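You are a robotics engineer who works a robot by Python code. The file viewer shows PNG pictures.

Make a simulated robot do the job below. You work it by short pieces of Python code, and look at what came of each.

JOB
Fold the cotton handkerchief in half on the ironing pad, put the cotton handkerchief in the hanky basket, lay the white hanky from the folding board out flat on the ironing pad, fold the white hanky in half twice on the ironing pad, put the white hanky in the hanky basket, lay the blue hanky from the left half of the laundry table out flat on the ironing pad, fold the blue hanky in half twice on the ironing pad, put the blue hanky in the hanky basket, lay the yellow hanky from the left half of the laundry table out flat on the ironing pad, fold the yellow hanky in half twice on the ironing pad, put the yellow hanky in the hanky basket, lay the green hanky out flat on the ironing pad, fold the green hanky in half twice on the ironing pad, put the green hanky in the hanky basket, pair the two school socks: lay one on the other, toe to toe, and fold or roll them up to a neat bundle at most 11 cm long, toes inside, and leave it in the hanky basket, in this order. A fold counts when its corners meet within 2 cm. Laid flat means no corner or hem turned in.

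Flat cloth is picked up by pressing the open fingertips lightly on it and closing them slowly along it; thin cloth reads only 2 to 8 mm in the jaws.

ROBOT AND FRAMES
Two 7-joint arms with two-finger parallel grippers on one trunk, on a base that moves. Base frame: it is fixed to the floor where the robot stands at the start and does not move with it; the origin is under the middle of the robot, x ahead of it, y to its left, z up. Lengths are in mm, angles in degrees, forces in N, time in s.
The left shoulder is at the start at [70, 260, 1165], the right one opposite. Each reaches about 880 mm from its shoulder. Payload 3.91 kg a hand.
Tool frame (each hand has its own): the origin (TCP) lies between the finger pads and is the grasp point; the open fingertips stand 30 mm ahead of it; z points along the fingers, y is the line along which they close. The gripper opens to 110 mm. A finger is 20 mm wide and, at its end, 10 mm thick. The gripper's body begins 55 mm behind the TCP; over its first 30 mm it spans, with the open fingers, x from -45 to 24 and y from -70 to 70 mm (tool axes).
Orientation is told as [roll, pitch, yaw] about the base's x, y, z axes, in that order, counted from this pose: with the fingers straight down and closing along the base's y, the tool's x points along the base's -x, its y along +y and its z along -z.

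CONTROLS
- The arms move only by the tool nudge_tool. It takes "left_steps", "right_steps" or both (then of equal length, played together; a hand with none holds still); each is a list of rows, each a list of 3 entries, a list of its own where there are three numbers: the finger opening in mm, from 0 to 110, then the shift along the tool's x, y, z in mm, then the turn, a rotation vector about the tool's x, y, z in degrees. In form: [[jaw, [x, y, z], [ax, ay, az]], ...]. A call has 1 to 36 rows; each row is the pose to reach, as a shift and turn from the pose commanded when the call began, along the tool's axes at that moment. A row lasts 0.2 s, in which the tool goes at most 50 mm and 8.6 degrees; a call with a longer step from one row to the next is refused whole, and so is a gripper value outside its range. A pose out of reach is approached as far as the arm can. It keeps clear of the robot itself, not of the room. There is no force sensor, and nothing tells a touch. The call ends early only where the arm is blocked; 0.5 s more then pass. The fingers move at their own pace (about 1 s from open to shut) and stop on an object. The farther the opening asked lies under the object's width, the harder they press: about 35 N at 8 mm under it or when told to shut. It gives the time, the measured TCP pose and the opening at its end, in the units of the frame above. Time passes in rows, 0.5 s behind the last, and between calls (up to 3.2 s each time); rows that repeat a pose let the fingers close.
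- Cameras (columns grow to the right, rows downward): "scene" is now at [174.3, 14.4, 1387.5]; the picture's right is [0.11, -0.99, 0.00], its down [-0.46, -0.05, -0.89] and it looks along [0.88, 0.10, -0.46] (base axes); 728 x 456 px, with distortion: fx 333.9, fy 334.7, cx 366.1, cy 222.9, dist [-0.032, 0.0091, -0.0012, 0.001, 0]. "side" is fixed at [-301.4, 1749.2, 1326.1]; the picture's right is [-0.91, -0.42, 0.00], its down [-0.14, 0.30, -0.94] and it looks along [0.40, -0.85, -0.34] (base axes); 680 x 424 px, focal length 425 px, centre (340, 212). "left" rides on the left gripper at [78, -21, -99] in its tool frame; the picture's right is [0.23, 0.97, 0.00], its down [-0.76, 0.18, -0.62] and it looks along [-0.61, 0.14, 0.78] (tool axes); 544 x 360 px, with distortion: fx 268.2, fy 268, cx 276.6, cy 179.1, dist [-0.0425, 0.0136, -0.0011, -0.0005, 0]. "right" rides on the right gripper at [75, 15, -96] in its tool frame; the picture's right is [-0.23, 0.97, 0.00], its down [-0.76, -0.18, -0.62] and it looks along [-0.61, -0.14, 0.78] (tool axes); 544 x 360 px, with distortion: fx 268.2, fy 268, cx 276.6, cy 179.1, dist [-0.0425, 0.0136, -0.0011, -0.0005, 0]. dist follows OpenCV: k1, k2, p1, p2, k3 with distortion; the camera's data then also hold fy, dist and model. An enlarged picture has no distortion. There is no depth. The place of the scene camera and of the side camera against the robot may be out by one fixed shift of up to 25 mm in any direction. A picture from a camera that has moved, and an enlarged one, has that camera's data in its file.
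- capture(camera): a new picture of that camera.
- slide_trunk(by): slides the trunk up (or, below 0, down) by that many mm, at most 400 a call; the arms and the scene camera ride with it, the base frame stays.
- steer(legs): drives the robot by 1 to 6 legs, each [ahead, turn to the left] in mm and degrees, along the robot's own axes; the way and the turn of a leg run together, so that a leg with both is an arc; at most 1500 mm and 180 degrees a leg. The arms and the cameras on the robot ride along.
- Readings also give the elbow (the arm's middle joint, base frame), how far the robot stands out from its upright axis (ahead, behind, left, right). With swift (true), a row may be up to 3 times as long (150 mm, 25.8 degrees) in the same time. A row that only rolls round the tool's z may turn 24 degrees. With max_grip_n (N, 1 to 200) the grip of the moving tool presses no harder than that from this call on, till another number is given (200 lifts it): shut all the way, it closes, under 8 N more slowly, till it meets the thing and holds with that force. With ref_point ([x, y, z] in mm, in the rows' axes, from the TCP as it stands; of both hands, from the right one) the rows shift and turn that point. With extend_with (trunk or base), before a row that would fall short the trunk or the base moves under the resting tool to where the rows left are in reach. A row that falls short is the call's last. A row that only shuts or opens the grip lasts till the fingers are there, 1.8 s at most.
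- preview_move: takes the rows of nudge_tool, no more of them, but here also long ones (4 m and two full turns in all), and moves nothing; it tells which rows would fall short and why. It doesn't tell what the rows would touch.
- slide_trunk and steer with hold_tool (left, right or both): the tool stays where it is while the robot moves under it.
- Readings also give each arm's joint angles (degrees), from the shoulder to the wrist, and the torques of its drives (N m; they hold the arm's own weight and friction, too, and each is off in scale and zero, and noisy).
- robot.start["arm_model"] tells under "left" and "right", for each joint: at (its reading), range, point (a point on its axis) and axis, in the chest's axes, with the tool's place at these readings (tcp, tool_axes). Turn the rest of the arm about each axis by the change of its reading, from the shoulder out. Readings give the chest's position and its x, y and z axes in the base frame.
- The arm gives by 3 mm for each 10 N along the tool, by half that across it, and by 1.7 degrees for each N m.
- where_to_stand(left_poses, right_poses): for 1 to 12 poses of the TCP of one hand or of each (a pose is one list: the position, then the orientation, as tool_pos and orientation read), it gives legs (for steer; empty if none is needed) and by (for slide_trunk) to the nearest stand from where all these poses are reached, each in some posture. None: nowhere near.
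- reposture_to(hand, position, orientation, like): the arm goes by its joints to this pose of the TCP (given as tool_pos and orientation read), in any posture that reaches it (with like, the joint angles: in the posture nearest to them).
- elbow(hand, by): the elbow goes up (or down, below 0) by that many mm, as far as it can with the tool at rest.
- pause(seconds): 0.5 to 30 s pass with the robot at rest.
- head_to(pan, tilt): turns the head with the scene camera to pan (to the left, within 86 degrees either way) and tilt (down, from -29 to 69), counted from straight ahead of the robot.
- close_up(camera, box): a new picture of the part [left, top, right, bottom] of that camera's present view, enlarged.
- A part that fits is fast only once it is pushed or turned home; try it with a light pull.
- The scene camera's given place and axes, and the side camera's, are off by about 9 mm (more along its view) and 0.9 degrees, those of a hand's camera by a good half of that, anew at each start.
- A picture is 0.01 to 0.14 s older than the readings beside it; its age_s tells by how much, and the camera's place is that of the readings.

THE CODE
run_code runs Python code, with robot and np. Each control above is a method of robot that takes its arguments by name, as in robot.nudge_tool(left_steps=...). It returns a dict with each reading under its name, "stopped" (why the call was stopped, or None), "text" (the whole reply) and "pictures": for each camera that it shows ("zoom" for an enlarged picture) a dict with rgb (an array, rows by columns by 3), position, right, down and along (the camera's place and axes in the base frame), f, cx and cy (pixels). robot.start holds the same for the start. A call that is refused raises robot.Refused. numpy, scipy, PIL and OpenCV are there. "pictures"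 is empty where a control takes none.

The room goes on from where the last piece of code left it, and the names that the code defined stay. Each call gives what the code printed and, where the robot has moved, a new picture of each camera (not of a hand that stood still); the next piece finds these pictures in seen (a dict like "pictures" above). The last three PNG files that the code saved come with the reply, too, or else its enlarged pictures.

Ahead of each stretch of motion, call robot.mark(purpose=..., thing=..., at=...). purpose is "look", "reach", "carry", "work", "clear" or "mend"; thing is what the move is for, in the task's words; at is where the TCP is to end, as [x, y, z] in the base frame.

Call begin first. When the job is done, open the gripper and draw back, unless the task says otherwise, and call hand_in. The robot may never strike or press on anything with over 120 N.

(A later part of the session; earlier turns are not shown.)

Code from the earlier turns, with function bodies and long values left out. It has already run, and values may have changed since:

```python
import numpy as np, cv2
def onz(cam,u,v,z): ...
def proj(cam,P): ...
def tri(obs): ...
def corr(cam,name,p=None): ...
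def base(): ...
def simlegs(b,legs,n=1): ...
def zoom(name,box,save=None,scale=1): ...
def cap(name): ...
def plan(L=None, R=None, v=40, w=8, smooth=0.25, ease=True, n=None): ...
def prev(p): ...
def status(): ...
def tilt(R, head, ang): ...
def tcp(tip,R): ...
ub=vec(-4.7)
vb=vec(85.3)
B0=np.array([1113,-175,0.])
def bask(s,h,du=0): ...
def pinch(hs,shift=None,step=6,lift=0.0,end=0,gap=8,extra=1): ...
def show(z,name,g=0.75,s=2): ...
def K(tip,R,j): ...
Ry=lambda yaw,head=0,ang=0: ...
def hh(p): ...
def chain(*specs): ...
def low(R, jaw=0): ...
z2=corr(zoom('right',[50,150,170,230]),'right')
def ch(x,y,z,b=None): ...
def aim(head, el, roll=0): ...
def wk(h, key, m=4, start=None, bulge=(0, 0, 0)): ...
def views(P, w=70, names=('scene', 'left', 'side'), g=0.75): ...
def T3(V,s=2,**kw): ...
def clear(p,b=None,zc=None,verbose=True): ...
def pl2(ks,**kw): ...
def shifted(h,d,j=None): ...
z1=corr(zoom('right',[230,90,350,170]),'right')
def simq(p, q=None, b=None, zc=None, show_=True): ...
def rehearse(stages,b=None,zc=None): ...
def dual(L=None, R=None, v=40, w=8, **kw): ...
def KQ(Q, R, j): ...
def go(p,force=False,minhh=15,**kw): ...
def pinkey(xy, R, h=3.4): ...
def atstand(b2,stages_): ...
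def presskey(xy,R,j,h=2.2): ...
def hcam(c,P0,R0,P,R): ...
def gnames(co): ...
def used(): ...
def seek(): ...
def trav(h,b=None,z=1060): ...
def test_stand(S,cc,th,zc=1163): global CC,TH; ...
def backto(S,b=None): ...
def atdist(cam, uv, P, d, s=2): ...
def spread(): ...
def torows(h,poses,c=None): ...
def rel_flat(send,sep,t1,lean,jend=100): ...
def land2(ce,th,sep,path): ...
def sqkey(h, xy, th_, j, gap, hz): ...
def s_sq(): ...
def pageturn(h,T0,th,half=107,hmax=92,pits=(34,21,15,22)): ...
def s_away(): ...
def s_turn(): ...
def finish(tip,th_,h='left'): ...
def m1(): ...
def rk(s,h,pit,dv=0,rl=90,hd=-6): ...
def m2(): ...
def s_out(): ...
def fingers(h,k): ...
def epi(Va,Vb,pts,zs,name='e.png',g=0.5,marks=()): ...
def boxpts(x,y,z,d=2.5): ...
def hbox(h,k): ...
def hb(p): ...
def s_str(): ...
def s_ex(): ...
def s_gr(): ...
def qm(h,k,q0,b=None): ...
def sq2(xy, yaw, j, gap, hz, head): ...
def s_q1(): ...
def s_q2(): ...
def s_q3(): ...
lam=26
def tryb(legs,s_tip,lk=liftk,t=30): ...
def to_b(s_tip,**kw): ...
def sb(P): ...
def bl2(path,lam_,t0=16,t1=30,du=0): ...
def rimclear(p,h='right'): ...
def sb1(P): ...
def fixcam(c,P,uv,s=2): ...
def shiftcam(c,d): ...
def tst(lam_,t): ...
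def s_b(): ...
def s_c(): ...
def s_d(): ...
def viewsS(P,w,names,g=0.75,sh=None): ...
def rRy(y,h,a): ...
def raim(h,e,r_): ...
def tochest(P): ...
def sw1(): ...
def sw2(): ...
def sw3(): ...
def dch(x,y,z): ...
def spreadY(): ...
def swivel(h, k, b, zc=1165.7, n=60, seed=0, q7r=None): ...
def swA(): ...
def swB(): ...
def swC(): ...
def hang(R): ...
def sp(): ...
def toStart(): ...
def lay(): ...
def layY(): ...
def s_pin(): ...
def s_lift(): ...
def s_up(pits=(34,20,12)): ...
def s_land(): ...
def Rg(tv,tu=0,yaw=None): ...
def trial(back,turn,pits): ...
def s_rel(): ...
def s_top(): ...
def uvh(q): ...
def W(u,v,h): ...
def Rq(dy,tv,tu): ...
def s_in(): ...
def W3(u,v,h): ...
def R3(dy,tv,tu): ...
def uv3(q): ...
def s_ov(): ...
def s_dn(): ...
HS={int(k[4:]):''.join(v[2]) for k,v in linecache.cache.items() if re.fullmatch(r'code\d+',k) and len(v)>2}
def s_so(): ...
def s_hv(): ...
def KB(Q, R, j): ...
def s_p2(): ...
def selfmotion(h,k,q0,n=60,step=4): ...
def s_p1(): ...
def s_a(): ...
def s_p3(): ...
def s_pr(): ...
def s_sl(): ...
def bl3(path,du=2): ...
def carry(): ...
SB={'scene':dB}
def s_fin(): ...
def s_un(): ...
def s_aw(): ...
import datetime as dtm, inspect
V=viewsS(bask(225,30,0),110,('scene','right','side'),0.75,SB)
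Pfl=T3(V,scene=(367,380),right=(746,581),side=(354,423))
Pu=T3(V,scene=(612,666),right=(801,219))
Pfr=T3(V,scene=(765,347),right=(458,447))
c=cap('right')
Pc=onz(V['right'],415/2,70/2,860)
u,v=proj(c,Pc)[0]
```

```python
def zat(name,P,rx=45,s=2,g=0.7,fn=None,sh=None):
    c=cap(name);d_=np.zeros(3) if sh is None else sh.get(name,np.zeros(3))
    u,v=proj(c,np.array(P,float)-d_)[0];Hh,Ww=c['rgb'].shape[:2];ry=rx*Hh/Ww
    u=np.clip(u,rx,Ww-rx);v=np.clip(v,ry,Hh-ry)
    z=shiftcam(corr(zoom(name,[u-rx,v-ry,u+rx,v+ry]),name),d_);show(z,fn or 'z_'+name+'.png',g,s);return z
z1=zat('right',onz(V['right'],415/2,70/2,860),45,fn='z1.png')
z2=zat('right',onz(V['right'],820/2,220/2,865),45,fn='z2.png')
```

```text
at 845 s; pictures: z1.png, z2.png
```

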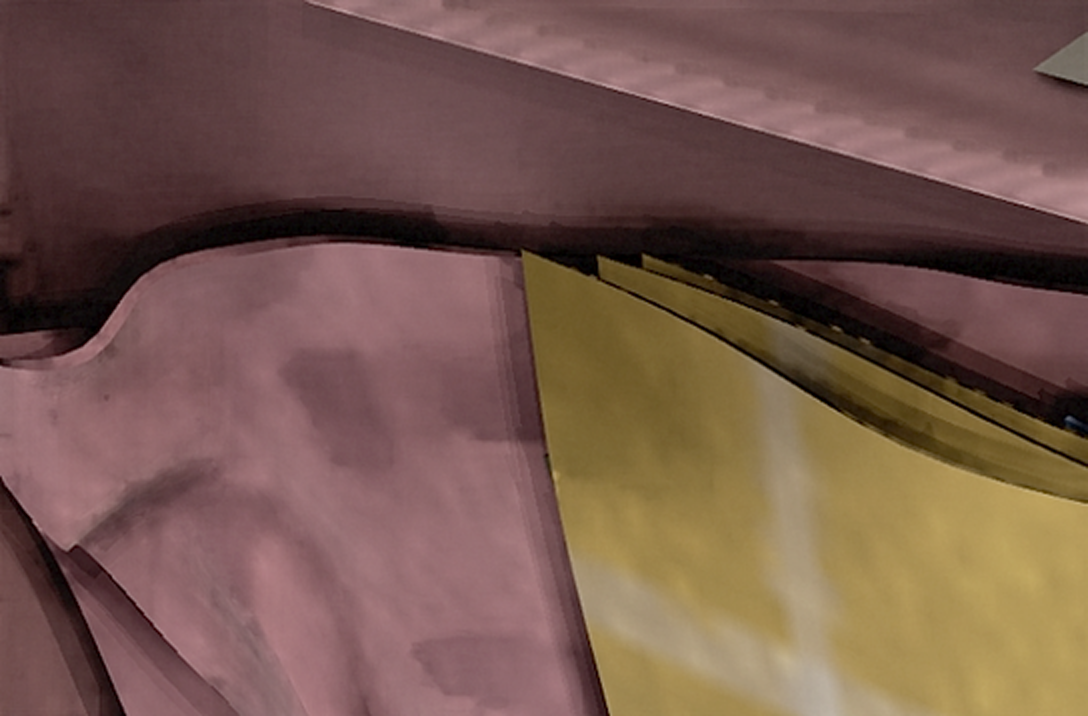

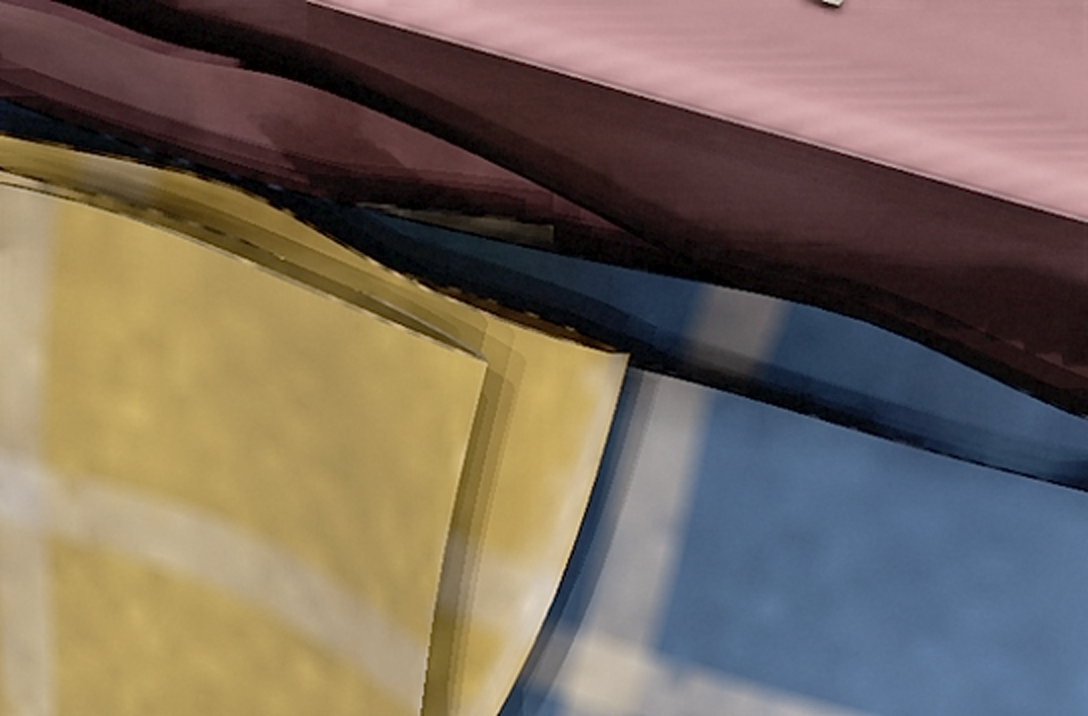

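```python
for nm,uv,h in (('top',(523,250),18),('2nd',(597,257),15),('3rd',(642,255),12)):
    print(nm,[sb1(onz(z1,uv[0]/2,uv[1]/2,843+hh_)).tolist() for hh_ in (h-4,h,h+4)])
for nm,uv,h in (('upper',(487,361),30.7),('lower',(630,353),16)):
    print(nm,[sb1(onz(z2,uv[0]/2,uv[1]/2,843+hh_)).tolist() for hh_ in (h-4,h,h+4)])
import linecache
print(len(HS), max(HS) if isinstance(HS,dict) else '')
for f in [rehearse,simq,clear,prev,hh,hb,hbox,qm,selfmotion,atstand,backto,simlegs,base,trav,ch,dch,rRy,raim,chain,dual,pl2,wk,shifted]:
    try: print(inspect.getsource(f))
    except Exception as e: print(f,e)
```

```text
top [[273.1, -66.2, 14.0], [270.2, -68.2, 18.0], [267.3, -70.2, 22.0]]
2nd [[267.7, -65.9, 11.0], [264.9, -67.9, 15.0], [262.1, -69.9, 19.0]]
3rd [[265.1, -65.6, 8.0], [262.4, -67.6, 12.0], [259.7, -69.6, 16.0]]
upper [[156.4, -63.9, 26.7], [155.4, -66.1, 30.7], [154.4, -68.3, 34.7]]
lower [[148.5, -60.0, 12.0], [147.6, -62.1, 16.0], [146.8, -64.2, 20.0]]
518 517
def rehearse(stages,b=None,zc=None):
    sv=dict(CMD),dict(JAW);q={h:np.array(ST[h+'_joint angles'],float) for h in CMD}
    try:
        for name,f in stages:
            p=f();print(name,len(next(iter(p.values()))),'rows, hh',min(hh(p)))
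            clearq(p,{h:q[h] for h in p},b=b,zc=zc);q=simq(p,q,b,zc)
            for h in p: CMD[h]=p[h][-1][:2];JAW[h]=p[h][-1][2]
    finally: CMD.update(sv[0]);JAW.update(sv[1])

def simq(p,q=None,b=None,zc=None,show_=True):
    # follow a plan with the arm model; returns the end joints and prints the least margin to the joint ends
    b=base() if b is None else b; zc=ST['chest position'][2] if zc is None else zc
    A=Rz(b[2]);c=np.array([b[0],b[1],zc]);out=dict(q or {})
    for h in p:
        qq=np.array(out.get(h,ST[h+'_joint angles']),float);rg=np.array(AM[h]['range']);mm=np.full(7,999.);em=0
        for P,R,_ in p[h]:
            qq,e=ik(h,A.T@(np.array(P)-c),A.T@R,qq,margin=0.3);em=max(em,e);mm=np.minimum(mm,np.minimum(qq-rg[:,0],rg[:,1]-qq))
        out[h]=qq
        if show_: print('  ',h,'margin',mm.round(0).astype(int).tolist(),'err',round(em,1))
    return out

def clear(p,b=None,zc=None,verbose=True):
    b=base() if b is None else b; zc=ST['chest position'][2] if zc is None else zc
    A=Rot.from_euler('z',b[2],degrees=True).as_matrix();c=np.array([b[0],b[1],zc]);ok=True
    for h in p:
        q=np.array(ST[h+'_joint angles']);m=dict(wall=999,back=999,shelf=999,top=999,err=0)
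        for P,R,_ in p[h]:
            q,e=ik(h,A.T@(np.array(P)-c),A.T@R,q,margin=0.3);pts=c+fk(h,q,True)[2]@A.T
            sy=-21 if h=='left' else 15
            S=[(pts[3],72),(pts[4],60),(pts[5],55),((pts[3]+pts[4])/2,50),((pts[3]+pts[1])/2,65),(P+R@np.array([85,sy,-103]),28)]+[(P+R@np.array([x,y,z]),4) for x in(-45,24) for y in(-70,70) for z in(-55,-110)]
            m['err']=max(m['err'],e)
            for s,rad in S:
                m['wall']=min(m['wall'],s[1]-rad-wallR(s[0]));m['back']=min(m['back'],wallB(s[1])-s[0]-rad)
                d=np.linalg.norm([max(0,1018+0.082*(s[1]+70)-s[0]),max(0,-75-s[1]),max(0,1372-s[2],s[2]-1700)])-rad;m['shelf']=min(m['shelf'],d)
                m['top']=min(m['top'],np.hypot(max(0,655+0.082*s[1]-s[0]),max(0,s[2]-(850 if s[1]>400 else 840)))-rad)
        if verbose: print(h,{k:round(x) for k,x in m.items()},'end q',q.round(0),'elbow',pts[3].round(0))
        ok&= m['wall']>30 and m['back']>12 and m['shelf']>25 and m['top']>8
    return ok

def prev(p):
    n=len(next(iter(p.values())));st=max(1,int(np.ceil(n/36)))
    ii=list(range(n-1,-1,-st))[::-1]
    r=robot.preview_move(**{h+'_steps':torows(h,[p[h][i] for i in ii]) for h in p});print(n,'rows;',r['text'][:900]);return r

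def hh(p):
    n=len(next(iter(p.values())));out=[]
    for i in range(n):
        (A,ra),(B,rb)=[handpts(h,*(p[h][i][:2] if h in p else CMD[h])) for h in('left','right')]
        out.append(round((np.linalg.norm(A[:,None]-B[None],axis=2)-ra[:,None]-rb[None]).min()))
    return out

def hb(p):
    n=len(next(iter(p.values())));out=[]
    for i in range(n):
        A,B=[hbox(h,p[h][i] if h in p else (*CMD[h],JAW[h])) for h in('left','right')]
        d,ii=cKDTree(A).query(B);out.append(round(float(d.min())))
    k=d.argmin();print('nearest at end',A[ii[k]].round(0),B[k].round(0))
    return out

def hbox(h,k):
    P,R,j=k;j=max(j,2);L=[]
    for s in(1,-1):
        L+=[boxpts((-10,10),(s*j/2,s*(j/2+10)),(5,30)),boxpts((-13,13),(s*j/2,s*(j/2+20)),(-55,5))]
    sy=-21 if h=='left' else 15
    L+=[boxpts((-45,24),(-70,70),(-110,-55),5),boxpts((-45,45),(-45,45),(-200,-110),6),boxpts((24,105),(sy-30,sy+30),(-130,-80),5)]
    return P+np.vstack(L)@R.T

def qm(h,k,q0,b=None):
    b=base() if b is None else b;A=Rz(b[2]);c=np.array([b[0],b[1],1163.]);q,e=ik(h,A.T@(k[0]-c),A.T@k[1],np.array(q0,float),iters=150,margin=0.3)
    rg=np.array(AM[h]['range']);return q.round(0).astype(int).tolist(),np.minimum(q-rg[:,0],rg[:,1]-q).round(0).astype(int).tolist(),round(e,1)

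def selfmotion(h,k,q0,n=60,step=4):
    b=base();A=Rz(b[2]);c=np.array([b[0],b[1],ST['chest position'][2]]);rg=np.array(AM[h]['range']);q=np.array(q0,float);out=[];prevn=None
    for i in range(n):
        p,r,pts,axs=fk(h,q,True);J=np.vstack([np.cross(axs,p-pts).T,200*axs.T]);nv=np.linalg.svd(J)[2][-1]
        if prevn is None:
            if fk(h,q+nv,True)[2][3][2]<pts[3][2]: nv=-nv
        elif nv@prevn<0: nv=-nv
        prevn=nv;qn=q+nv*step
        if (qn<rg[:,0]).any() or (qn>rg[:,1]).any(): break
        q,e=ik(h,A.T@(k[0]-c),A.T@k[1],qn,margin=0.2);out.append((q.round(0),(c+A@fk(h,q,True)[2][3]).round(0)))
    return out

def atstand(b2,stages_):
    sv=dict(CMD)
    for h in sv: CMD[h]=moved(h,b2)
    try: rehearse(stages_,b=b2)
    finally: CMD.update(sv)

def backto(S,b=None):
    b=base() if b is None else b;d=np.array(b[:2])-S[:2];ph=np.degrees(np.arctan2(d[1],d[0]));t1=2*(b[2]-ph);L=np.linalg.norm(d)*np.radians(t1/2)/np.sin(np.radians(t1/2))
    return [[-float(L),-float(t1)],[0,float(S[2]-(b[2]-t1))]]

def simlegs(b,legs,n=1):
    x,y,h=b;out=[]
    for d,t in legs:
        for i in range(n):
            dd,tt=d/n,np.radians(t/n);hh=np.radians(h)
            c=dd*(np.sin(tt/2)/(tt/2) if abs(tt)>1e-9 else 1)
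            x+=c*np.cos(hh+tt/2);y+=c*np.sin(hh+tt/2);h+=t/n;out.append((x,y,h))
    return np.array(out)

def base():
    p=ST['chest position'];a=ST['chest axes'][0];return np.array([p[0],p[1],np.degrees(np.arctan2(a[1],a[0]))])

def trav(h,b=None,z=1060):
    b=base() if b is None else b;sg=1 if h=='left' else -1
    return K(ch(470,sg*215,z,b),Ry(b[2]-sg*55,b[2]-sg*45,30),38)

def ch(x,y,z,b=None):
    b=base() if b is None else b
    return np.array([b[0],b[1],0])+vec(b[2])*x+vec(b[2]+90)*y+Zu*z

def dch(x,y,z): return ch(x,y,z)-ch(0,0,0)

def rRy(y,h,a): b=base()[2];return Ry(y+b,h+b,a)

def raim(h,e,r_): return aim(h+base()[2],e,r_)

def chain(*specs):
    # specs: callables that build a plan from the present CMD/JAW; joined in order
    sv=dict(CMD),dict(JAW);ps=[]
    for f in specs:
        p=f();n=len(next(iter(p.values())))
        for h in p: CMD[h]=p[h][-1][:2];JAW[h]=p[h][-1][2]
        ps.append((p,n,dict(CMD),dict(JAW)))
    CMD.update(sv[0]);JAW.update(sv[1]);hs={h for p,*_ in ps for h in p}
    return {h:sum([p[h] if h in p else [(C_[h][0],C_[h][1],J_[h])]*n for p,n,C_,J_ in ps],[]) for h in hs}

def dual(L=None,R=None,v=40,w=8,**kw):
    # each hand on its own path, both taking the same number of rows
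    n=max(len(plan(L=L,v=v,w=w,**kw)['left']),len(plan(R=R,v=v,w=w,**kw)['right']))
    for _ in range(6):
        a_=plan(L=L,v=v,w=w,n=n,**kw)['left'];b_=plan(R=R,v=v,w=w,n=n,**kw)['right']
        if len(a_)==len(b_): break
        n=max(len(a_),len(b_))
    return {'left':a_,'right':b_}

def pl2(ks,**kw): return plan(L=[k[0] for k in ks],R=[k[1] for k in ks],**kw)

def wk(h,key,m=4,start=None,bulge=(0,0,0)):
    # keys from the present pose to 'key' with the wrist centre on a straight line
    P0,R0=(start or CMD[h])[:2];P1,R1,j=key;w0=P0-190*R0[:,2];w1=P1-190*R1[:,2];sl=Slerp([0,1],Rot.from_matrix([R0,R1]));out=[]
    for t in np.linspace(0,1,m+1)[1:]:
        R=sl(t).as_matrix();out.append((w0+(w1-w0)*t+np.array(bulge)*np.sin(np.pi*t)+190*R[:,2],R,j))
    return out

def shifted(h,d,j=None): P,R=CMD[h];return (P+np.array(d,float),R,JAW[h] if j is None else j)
at 845 s; pictures: none, as the robot has not moved
```

```python
G=viewsS(np.array([1100,-70,865.]),110,('scene','side'),0.75,SB)
c=cap('scene');show(c,'full.png',0.8,2)
```

```text
at 845 s; pictures: v_scene.png, v_side.png, full.png
```

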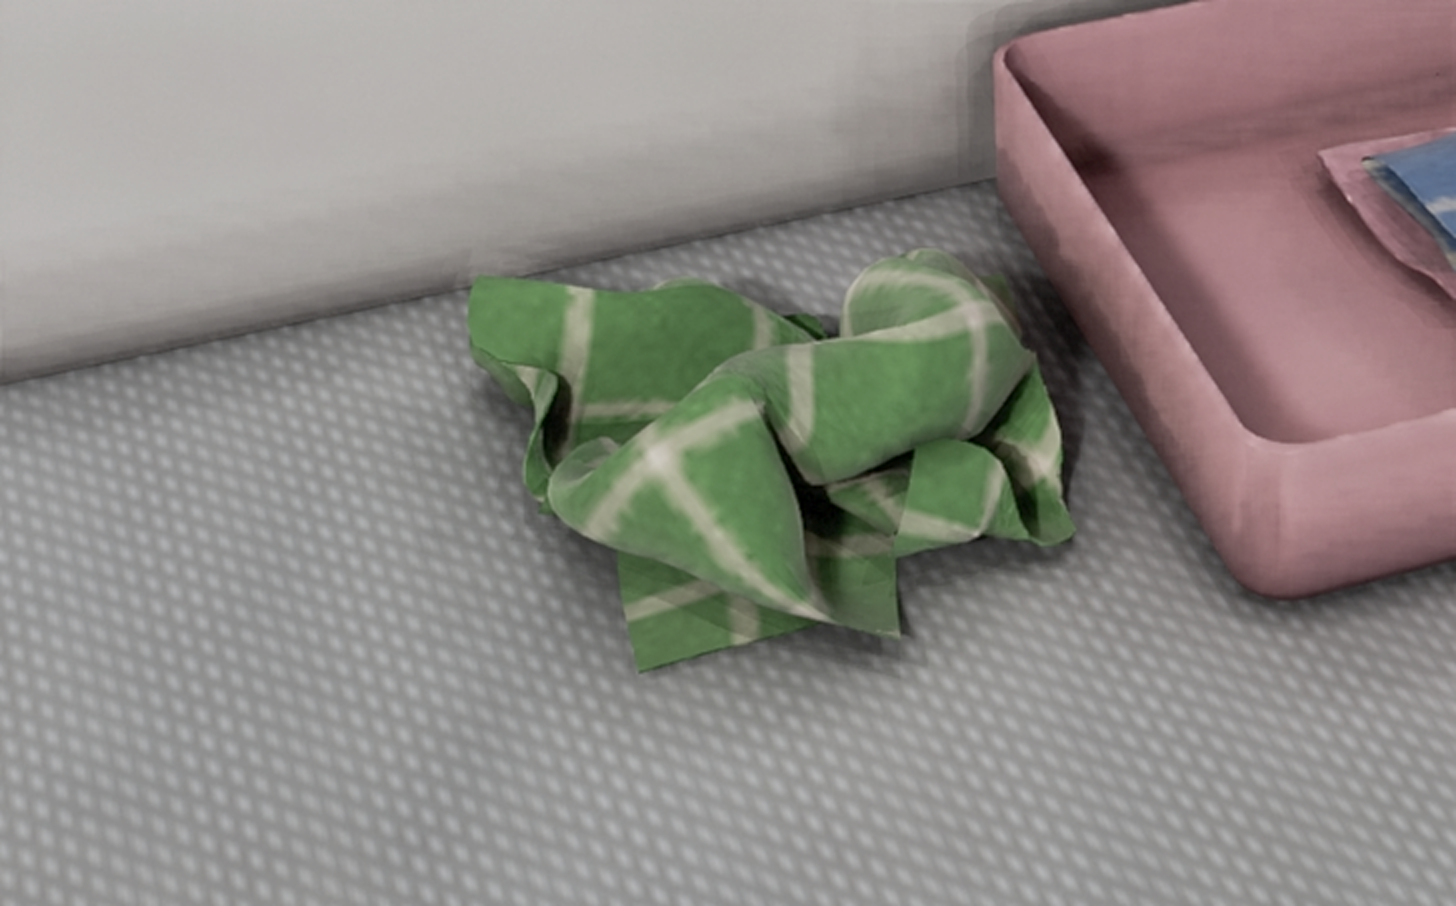

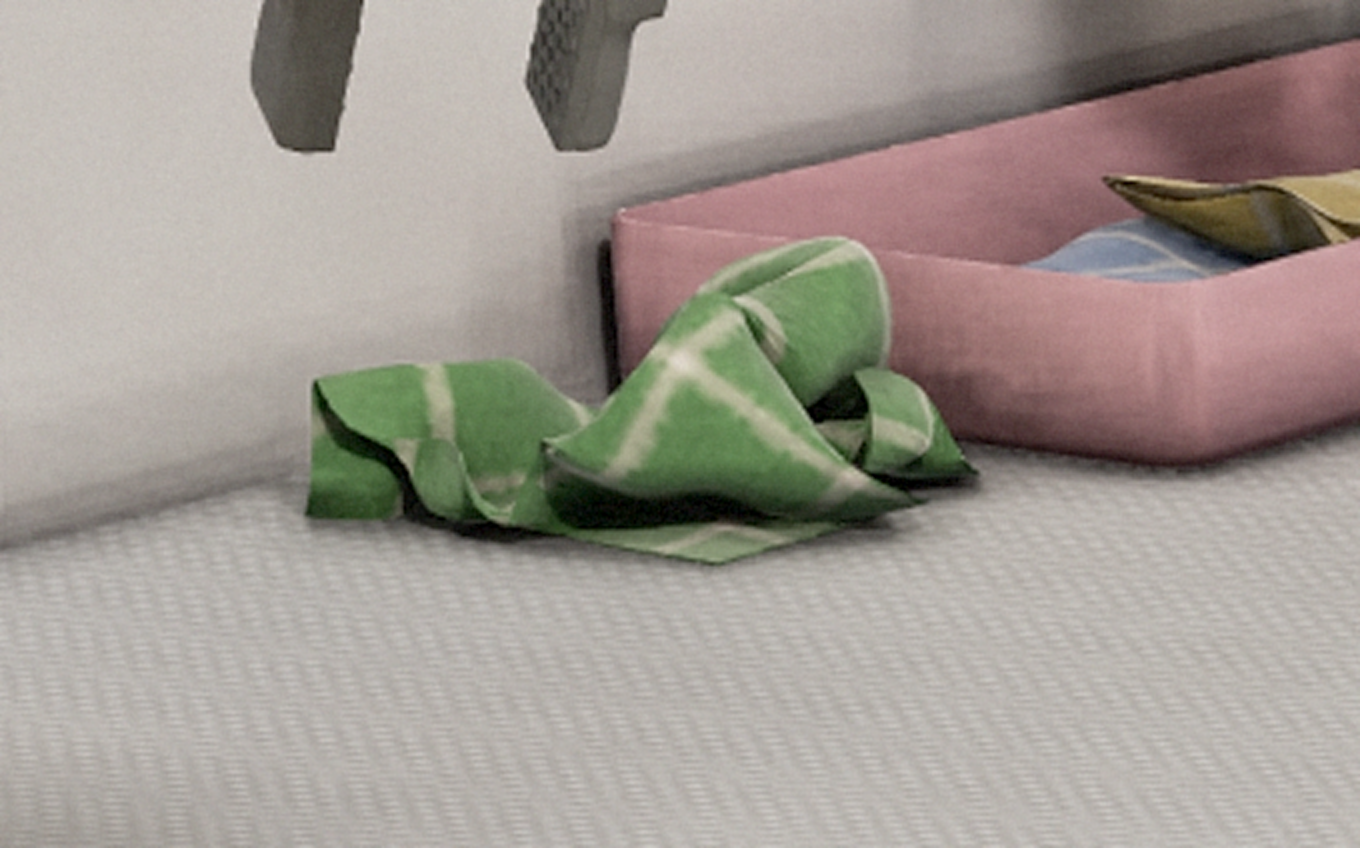

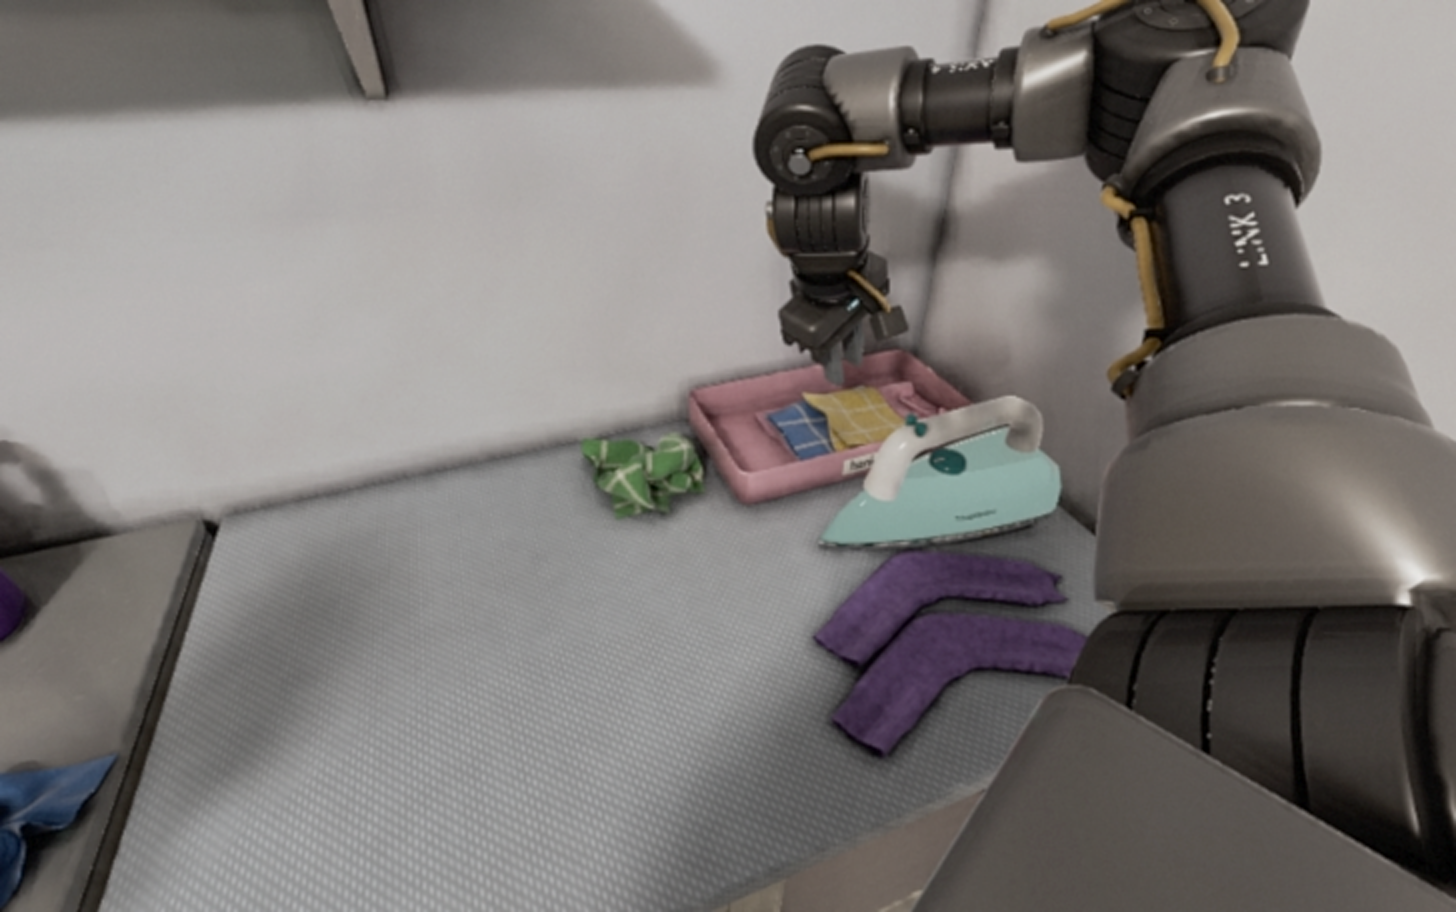

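```python
for nm,a,b in (('A flat corner',(639,671),(715,564)),('B corner',(900,637),(928,504)),('flap top',(477,277),(316,381)),('cross',(657,461),(678,357)),('stripe end near B',(828,621),(838,492)),('right low',(1074,537),(979,472)),('small flap top',(915,449),(856,371)),('small flap low',(896,556),(862,471)),('left pt',(556,475),(547,440))):
    print(nm,T3(G,scene=a,side=b))
zs=zat('scene',np.array([1045,-60,855.]),45,fn='z1.png',sh=SB)
zd=zat('side',np.array([1080,-50,860.]),30,fn='z2.png',sh=SB)
cr=cap('right');show(cr,'z3.png',0.75,2)
```

```text
A flat corner (array([1064.9,  -30.9,  841. ]), [0.8, 0.8])
B corner (array([1041.3,  -87.6,  847.7]), [0.1, 0.1])
flap top (array([1185.7,  -32.1,  876.5]), [0.9, 0.9])
cross (array([1081. ,  -44.5,  888.4]), [1.8, 1.8])
stripe end near B (array([1055.2,  -73.2,  850.4]), [3.2, 3.2])
right low (array([1062.9, -141.6,  843.1]), [1.0, 1.0])
small flap top (array([1073.3, -105.4,  875.3]), [0.7, 0.7])
small flap low (array([1066.1,  -96.2,  851.6]), [1.3, 1.3])
left pt (array([1110.8,  -27.9,  868.3]), [1.5, 1.5])
at 845 s; pictures: z1.png, z2.png, z3.png
```

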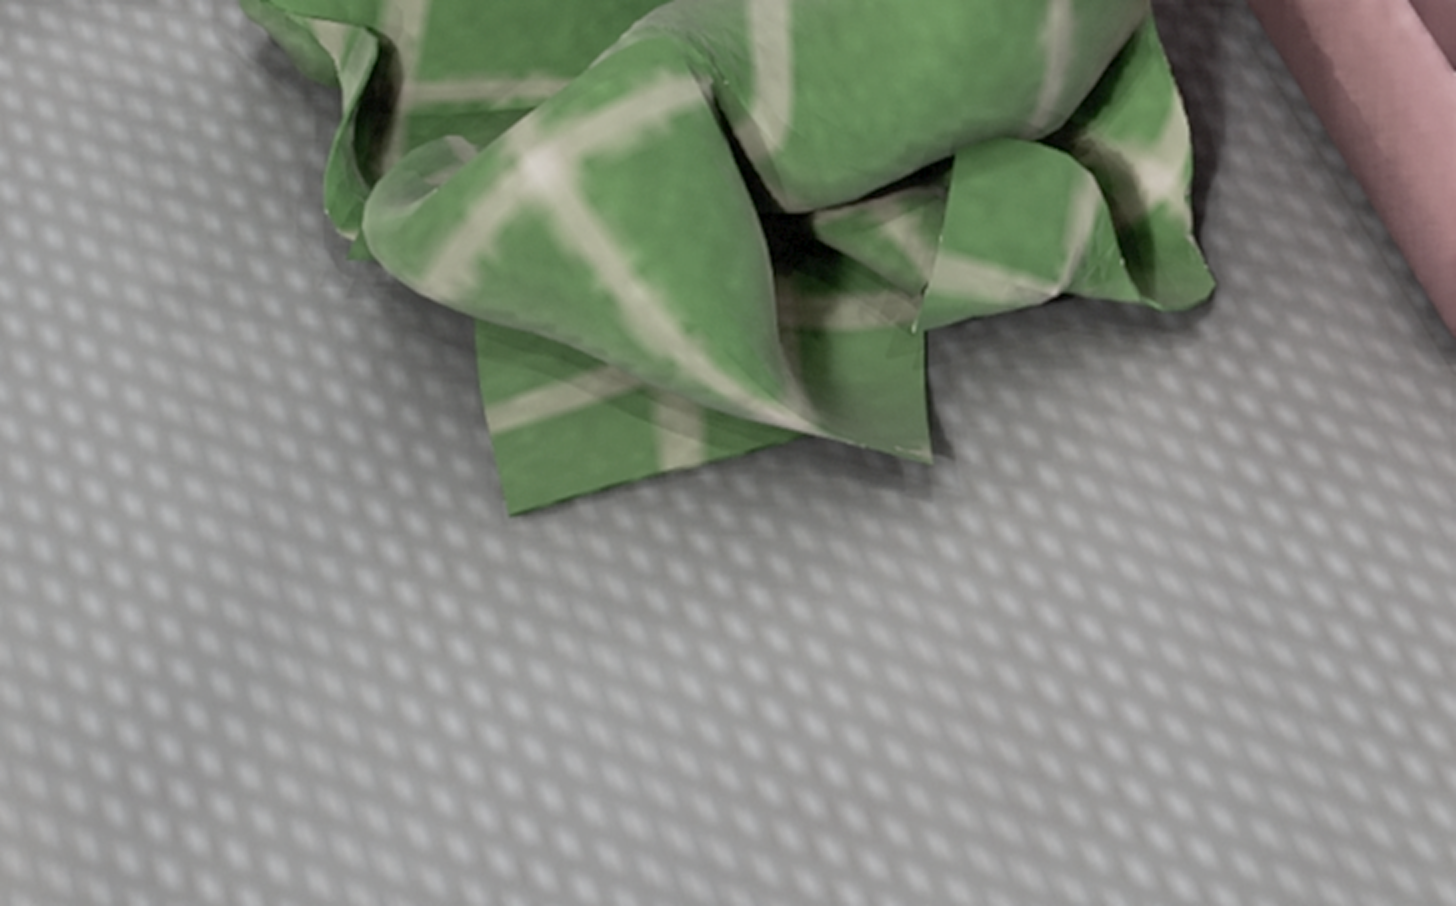

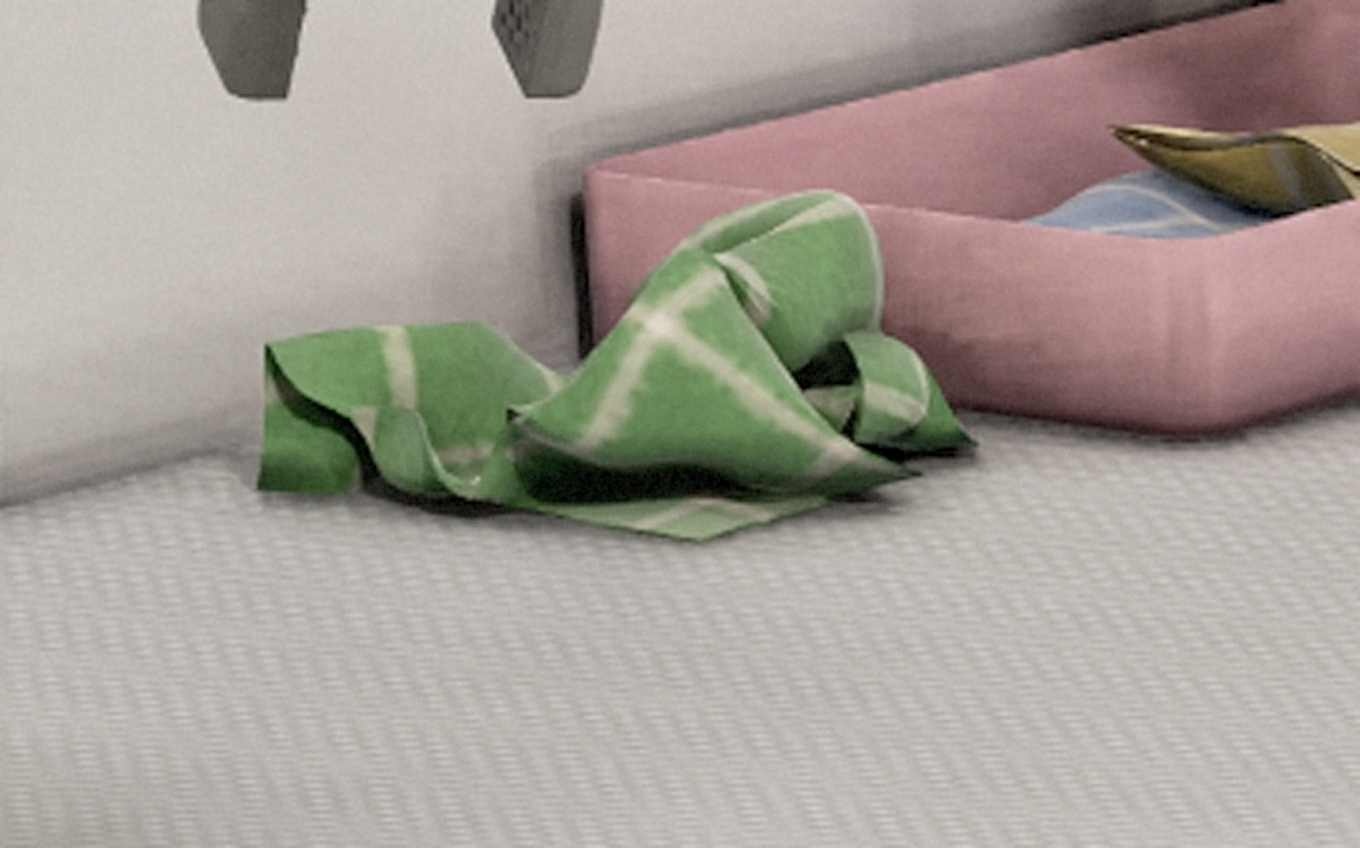

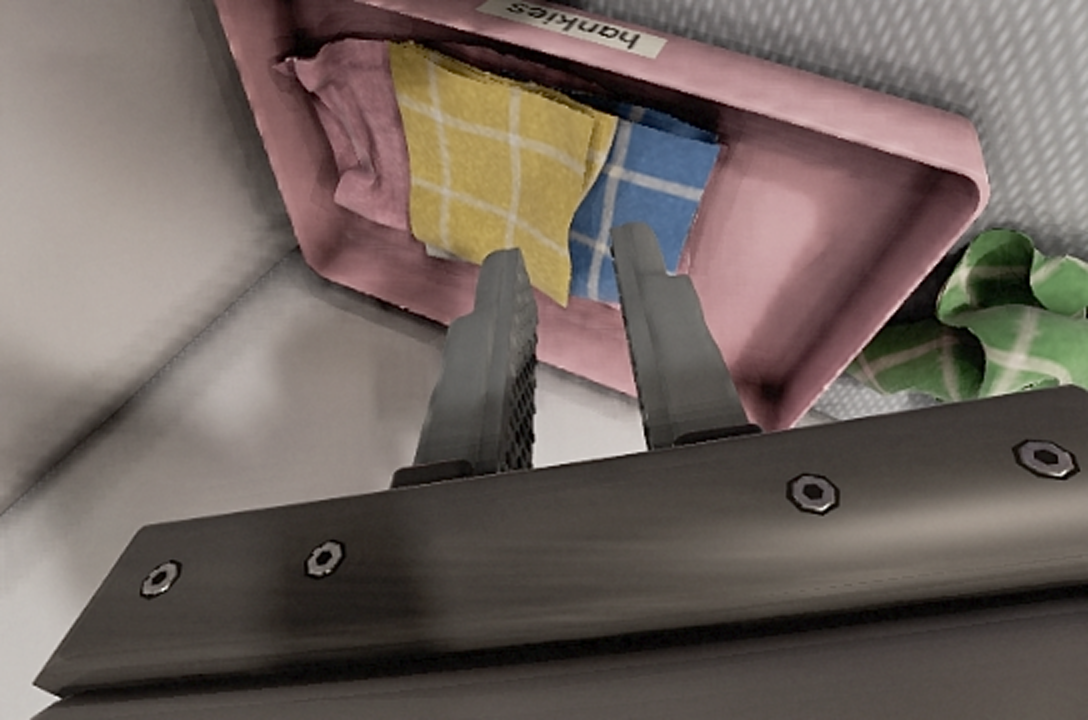

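```python
import re
for k in range(1,560):
    l=linecache.getlines(f'code{k}')
    if l: HS[k]=''.join(l)
print(max(HS))
for k in sorted(HS):
    if k>=395:
        m=re.findall(r"robot\.mark\(purpose='(\w+)',thing='([^']*)'",HS[k])
        if m or 'go(' in HS[k] or 'steer' in HS[k]: print(k,len(HS[k]),m)
```

```text
548
396 537 [('reach', 'blue hanky (folded)'), ('carry', 'blue hanky (folded): slide it to the front edge of the pad')]
398 398 [('carry', 'blue hanky (folded): slide it to the front edge of the pad')]
400 514 [('reach', 'blue hanky (folded): grip its overhanging edge')]
404 246 [('reach', 'blue hanky (folded): close on its edge')]
407 316 [('carry', 'blue hanky (folded)')]
408 607 []
410 450 []
411 139 []
413 171 [('clear', 'blue hanky (folded)')]
419 397 [('mend', 'blue hanky: bring its corners together again')]
421 323 []
422 173 []
425 103 []
426 405 []
429 478 [('clear', 'blue hanky (folded)'), ('reach', 'yellow hanky')]
433 329 [('reach', 'yellow hanky')]
435 246 []
436 439 [('mend', 'yellow hanky')]
437 294 [('carry', 'yellow hanky')]
440 292 [('reach', 'yellow hanky: a corner')]
442 244 []
444 194 [('work', 'yellow hanky: hang it by one corner')]
448 312 [('reach', 'yellow hanky: the next corner')]
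454 348 []
456 196 []
462 467 [('mend', 'yellow hanky')]
464 342 [('reach', 'corner of the yellow hanky')]
467 320 []
474 630 [('mend', 'yellow hanky: take the twist out, hang it by the left corner')]
480 457 [('reach', 'yellow hanky: the next corner')]
482 423 []
484 166 []
485 520 [('work', 'yellow hanky: spread it')]
487 157 [('work', 'yellow hanky: spread it')]
488 339 [('carry', 'yellow hanky')]
490 536 [('carry', 'yellow hanky: lay it flat on the pad')]
494 262 [('clear', 'yellow hanky')]
496 469 [('reach', 'yellow hanky: ends of its midline'), ('work', 'yellow hanky: first fold')]
497 281 []
499 367 []
501 393 [('clear', 'yellow hanky: right end of the crease')]
502 982 [('work', 'yellow hanky: make room for the second fold')]
503 424 [('work', 'yellow hanky: second fold')]
507 209 [('reach', 'yellow hanky: far corners of the raised end')]
508 488 [('work', 'yellow hanky: second fold')]
511 362 []
514 268 [('work', 'yellow hanky: second fold')]
516 428 [('clear', 'yellow hanky: far corners')]
521 477 [('clear', 'yellow hanky (folded twice)')]
524 798 [('work', 'yellow hanky: press the folded corner flat')]
527 701 [('reach', 'yellow hanky (folded)')]
528 695 [('work', 'yellow hanky: press the folded corner flat')]
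529 670 [('reach', 'yellow hanky (folded)'), ('carry', 'yellow hanky (folded): slide it to the front edge of the pad')]
531 531 [('reach', 'yellow hanky (folded): grip its overhanging edge')]
532 735 [('reach', 'yellow hanky (folded): close on its edge')]
534 336 [('carry', 'yellow hanky (folded)')]
536 436 []
538 183 []
539 184 []
540 788 [('clear', 'yellow hanky (folded)')]
548 297 []
at 845 s; pictures: none, as the robot has not moved
```

```python
Rp=Ry(85.3,-94.7,10)
def kp(s,h,j=84): return K(bask(s,h+low(Rp),-9),Rp,j)
def s_press(): return chain(lambda:plan(R=[K(bask(150,105,-45),Ry(55,-75,18),70),kp(170,52)],v=32,w=8.3),lambda:plan(R=[kp(168,30),kp(164,12.5)],v=10))
Rg=Ry(90,-70,22)
def s_togreen(): return plan(R=[kp(164,45),K(bask(110,105,-5),Ry(87,-85,15),60),K((1105,-75,975),Rg,40),K((1105,-8,940),Rg,36)],v=36)
rehearse([('press',s_press),('green',s_togreen)])
p=s_press();print(rimclear(p));_=prev(p)
```

```text
press 16 rows, hh 681
right {'wall': 133, 'back': 47, 'shelf': 104, 'top': 89, 'err': 0} end q [ 100.   45. -144.   36.  -69.   31.   19.] elbow [ 858. -227. 1187.]
   right margin [31, 68, 0, 33, 1, 81, 56] err 0.3
green 13 rows, hh 505
right {'wall': 139, 'back': 47, 'shelf': 72, 'top': 108, 'err': 0} end q [ 107.   16. -133.   52.  -83.   18.   51.] elbow [ 871.  -35. 1254.]
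   right margin [56, 39, 3, 34, 0, 83, 121] err 0.4
[91, 79, 68, 58, 48, 40, 33, 30, 34, 34, 32, 27, 24, 24, 24, 24]
16 rows; every row is in reach
at 845 s; pictures: scene, side
```

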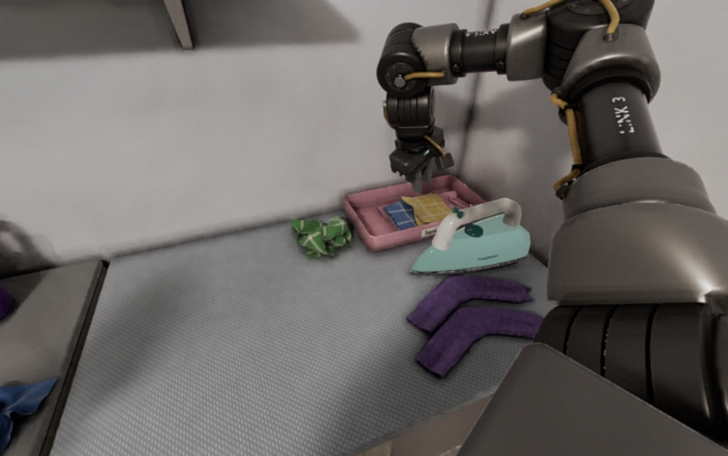

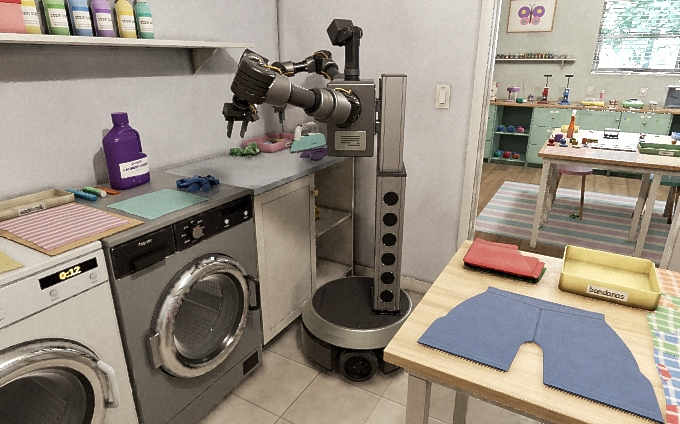

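```python
p=s_press()
robot.mark(purpose='work',thing='yellow hanky: press its raised edge flat in the basket',at=[float(x) for x in p['right'][-1][0].round(0)])
go(p)
V=viewsS(bask(200,20,0),95,('scene','right'),0.75,SB)
```

```text
right {'wall': 133, 'back': 47, 'shelf': 104, 'top': 89, 'err': 0} end q [ 100.   45. -144.   36.  -69.   31.   19.] elbow [ 858. -227. 1187.]
16 rows; every row is in reach
left [ 700.2  505.5 1086. ] [5.7, -29.6, -36.0] gap 38.2 err [ 0.2  0.4 -0.3] 0.0 q [114, 53, -85, 133, -73, 8, 122] tq [16.68, -3.44, 7.39, -1.14] elb [439.0, 746.0, 1271.0]
right [1091.7 -332.7  887.7] [-0.2, 10.2, 85.1] gap 83.8 err [ 0.7 -0.2  0.9] 0.3 q [98, 45, -140, 33, -72, 30, 16] tq [19.54, -3.35, 1.93, -4.56] elb [859.0, -224.0, 1181.0]
t 848.7 chest [348.8, 132.9, 1163.4]
at 849 s; pictures: scene, right, side, v_scene.png, v_right.png
```

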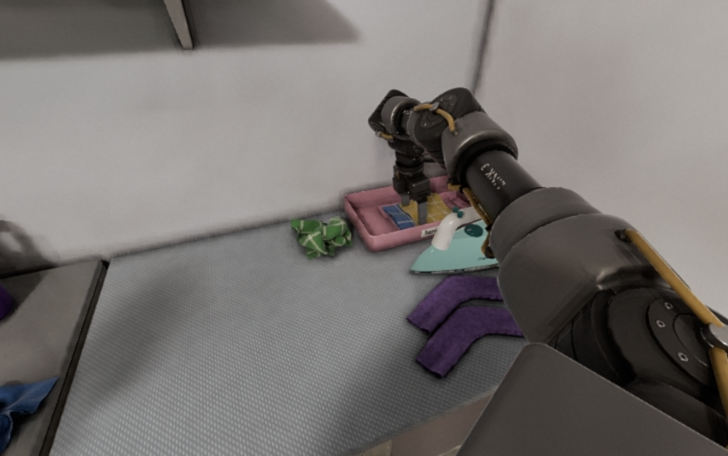

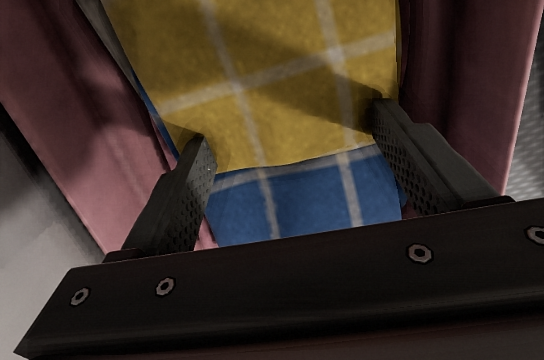

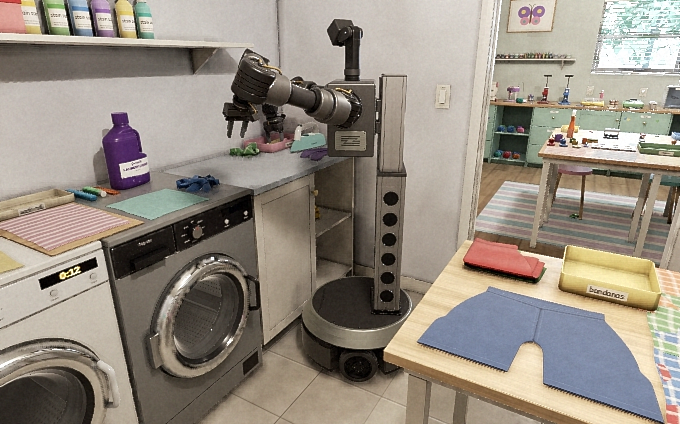

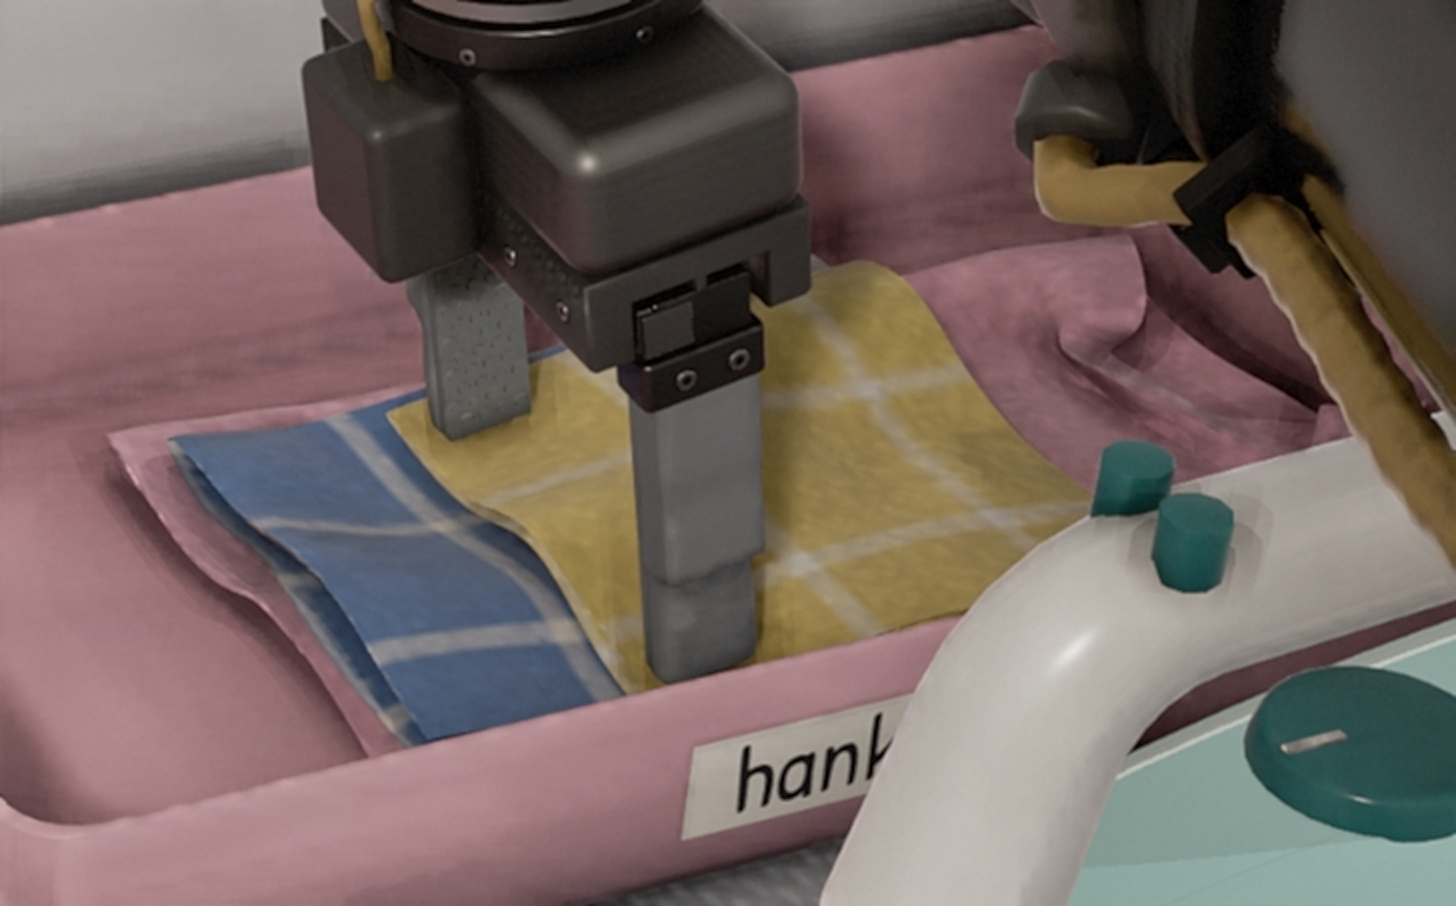

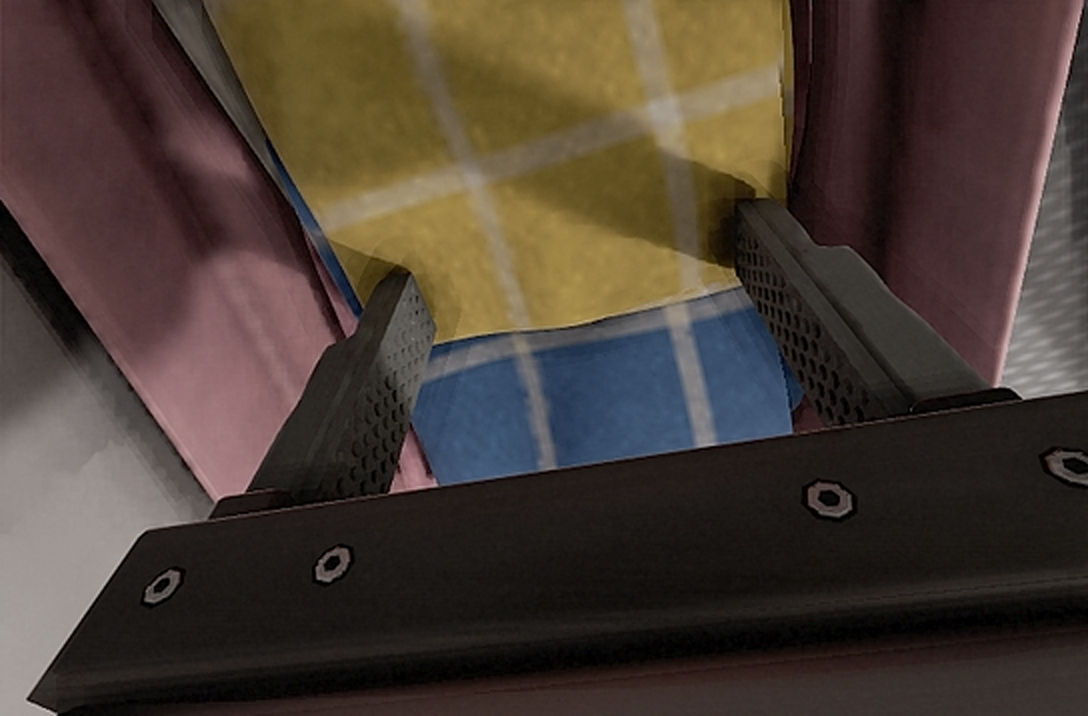

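```python
Rg=Ry(88,-78,20)
def s_togreen(): return plan(R=[kp(164,42),K(bask(110,100,-5),Ry(87,-88,14),62),K((1112,-70,965),Rg,42),K((1122,-8,915),Rg,34)],v=36)
p=s_togreen();print(rimclear(p))
robot.mark(purpose='reach',thing='green hanky',at=[float(x) for x in tcp((1128,-32,846),Rg).round(0)])
go(p)
V=viewsS(np.array([1115,-45,860.]),85,('scene','right','side'),0.75,SB)
```

```text
[25, 40, 56, 67, 71, 57, 59, 72, 94, 117, 134, 150, 158]
right {'wall': 139, 'back': 46, 'shelf': 82, 'top': 108, 'err': 0} end q [ 100.    8. -143.   32.  -82.   31.   42.] elbow [ 870.   12. 1207.]
13 rows; every row is in reach
left [ 700.6  505.3 1085.9] [5.7, -29.5, -36.0] gap 38.2 err [ 0.6  0.2 -0.4] 0.1 q [114, 53, -86, 134, -73, 8, 122] tq [16.29, -2.88, 8.29, -2.59] elb [439.0, 746.0, 1272.0]
right [1120.1    2.2  942.4] [-5.0, 19.2, 87.3] gap 33.8 err [ 0.2  0.2 -0.8] 0.2 q [100, 9, -143, 33, -81, 31, 43] tq [27.33, -0.56, 1.33, -5.3] elb [871.0, 9.0, 1210.0]
t 852.0 chest [349.3, 132.6, 1165.0]
at 852 s; pictures: scene, right, side, v_scene.png, v_right.png, v_side.png
```

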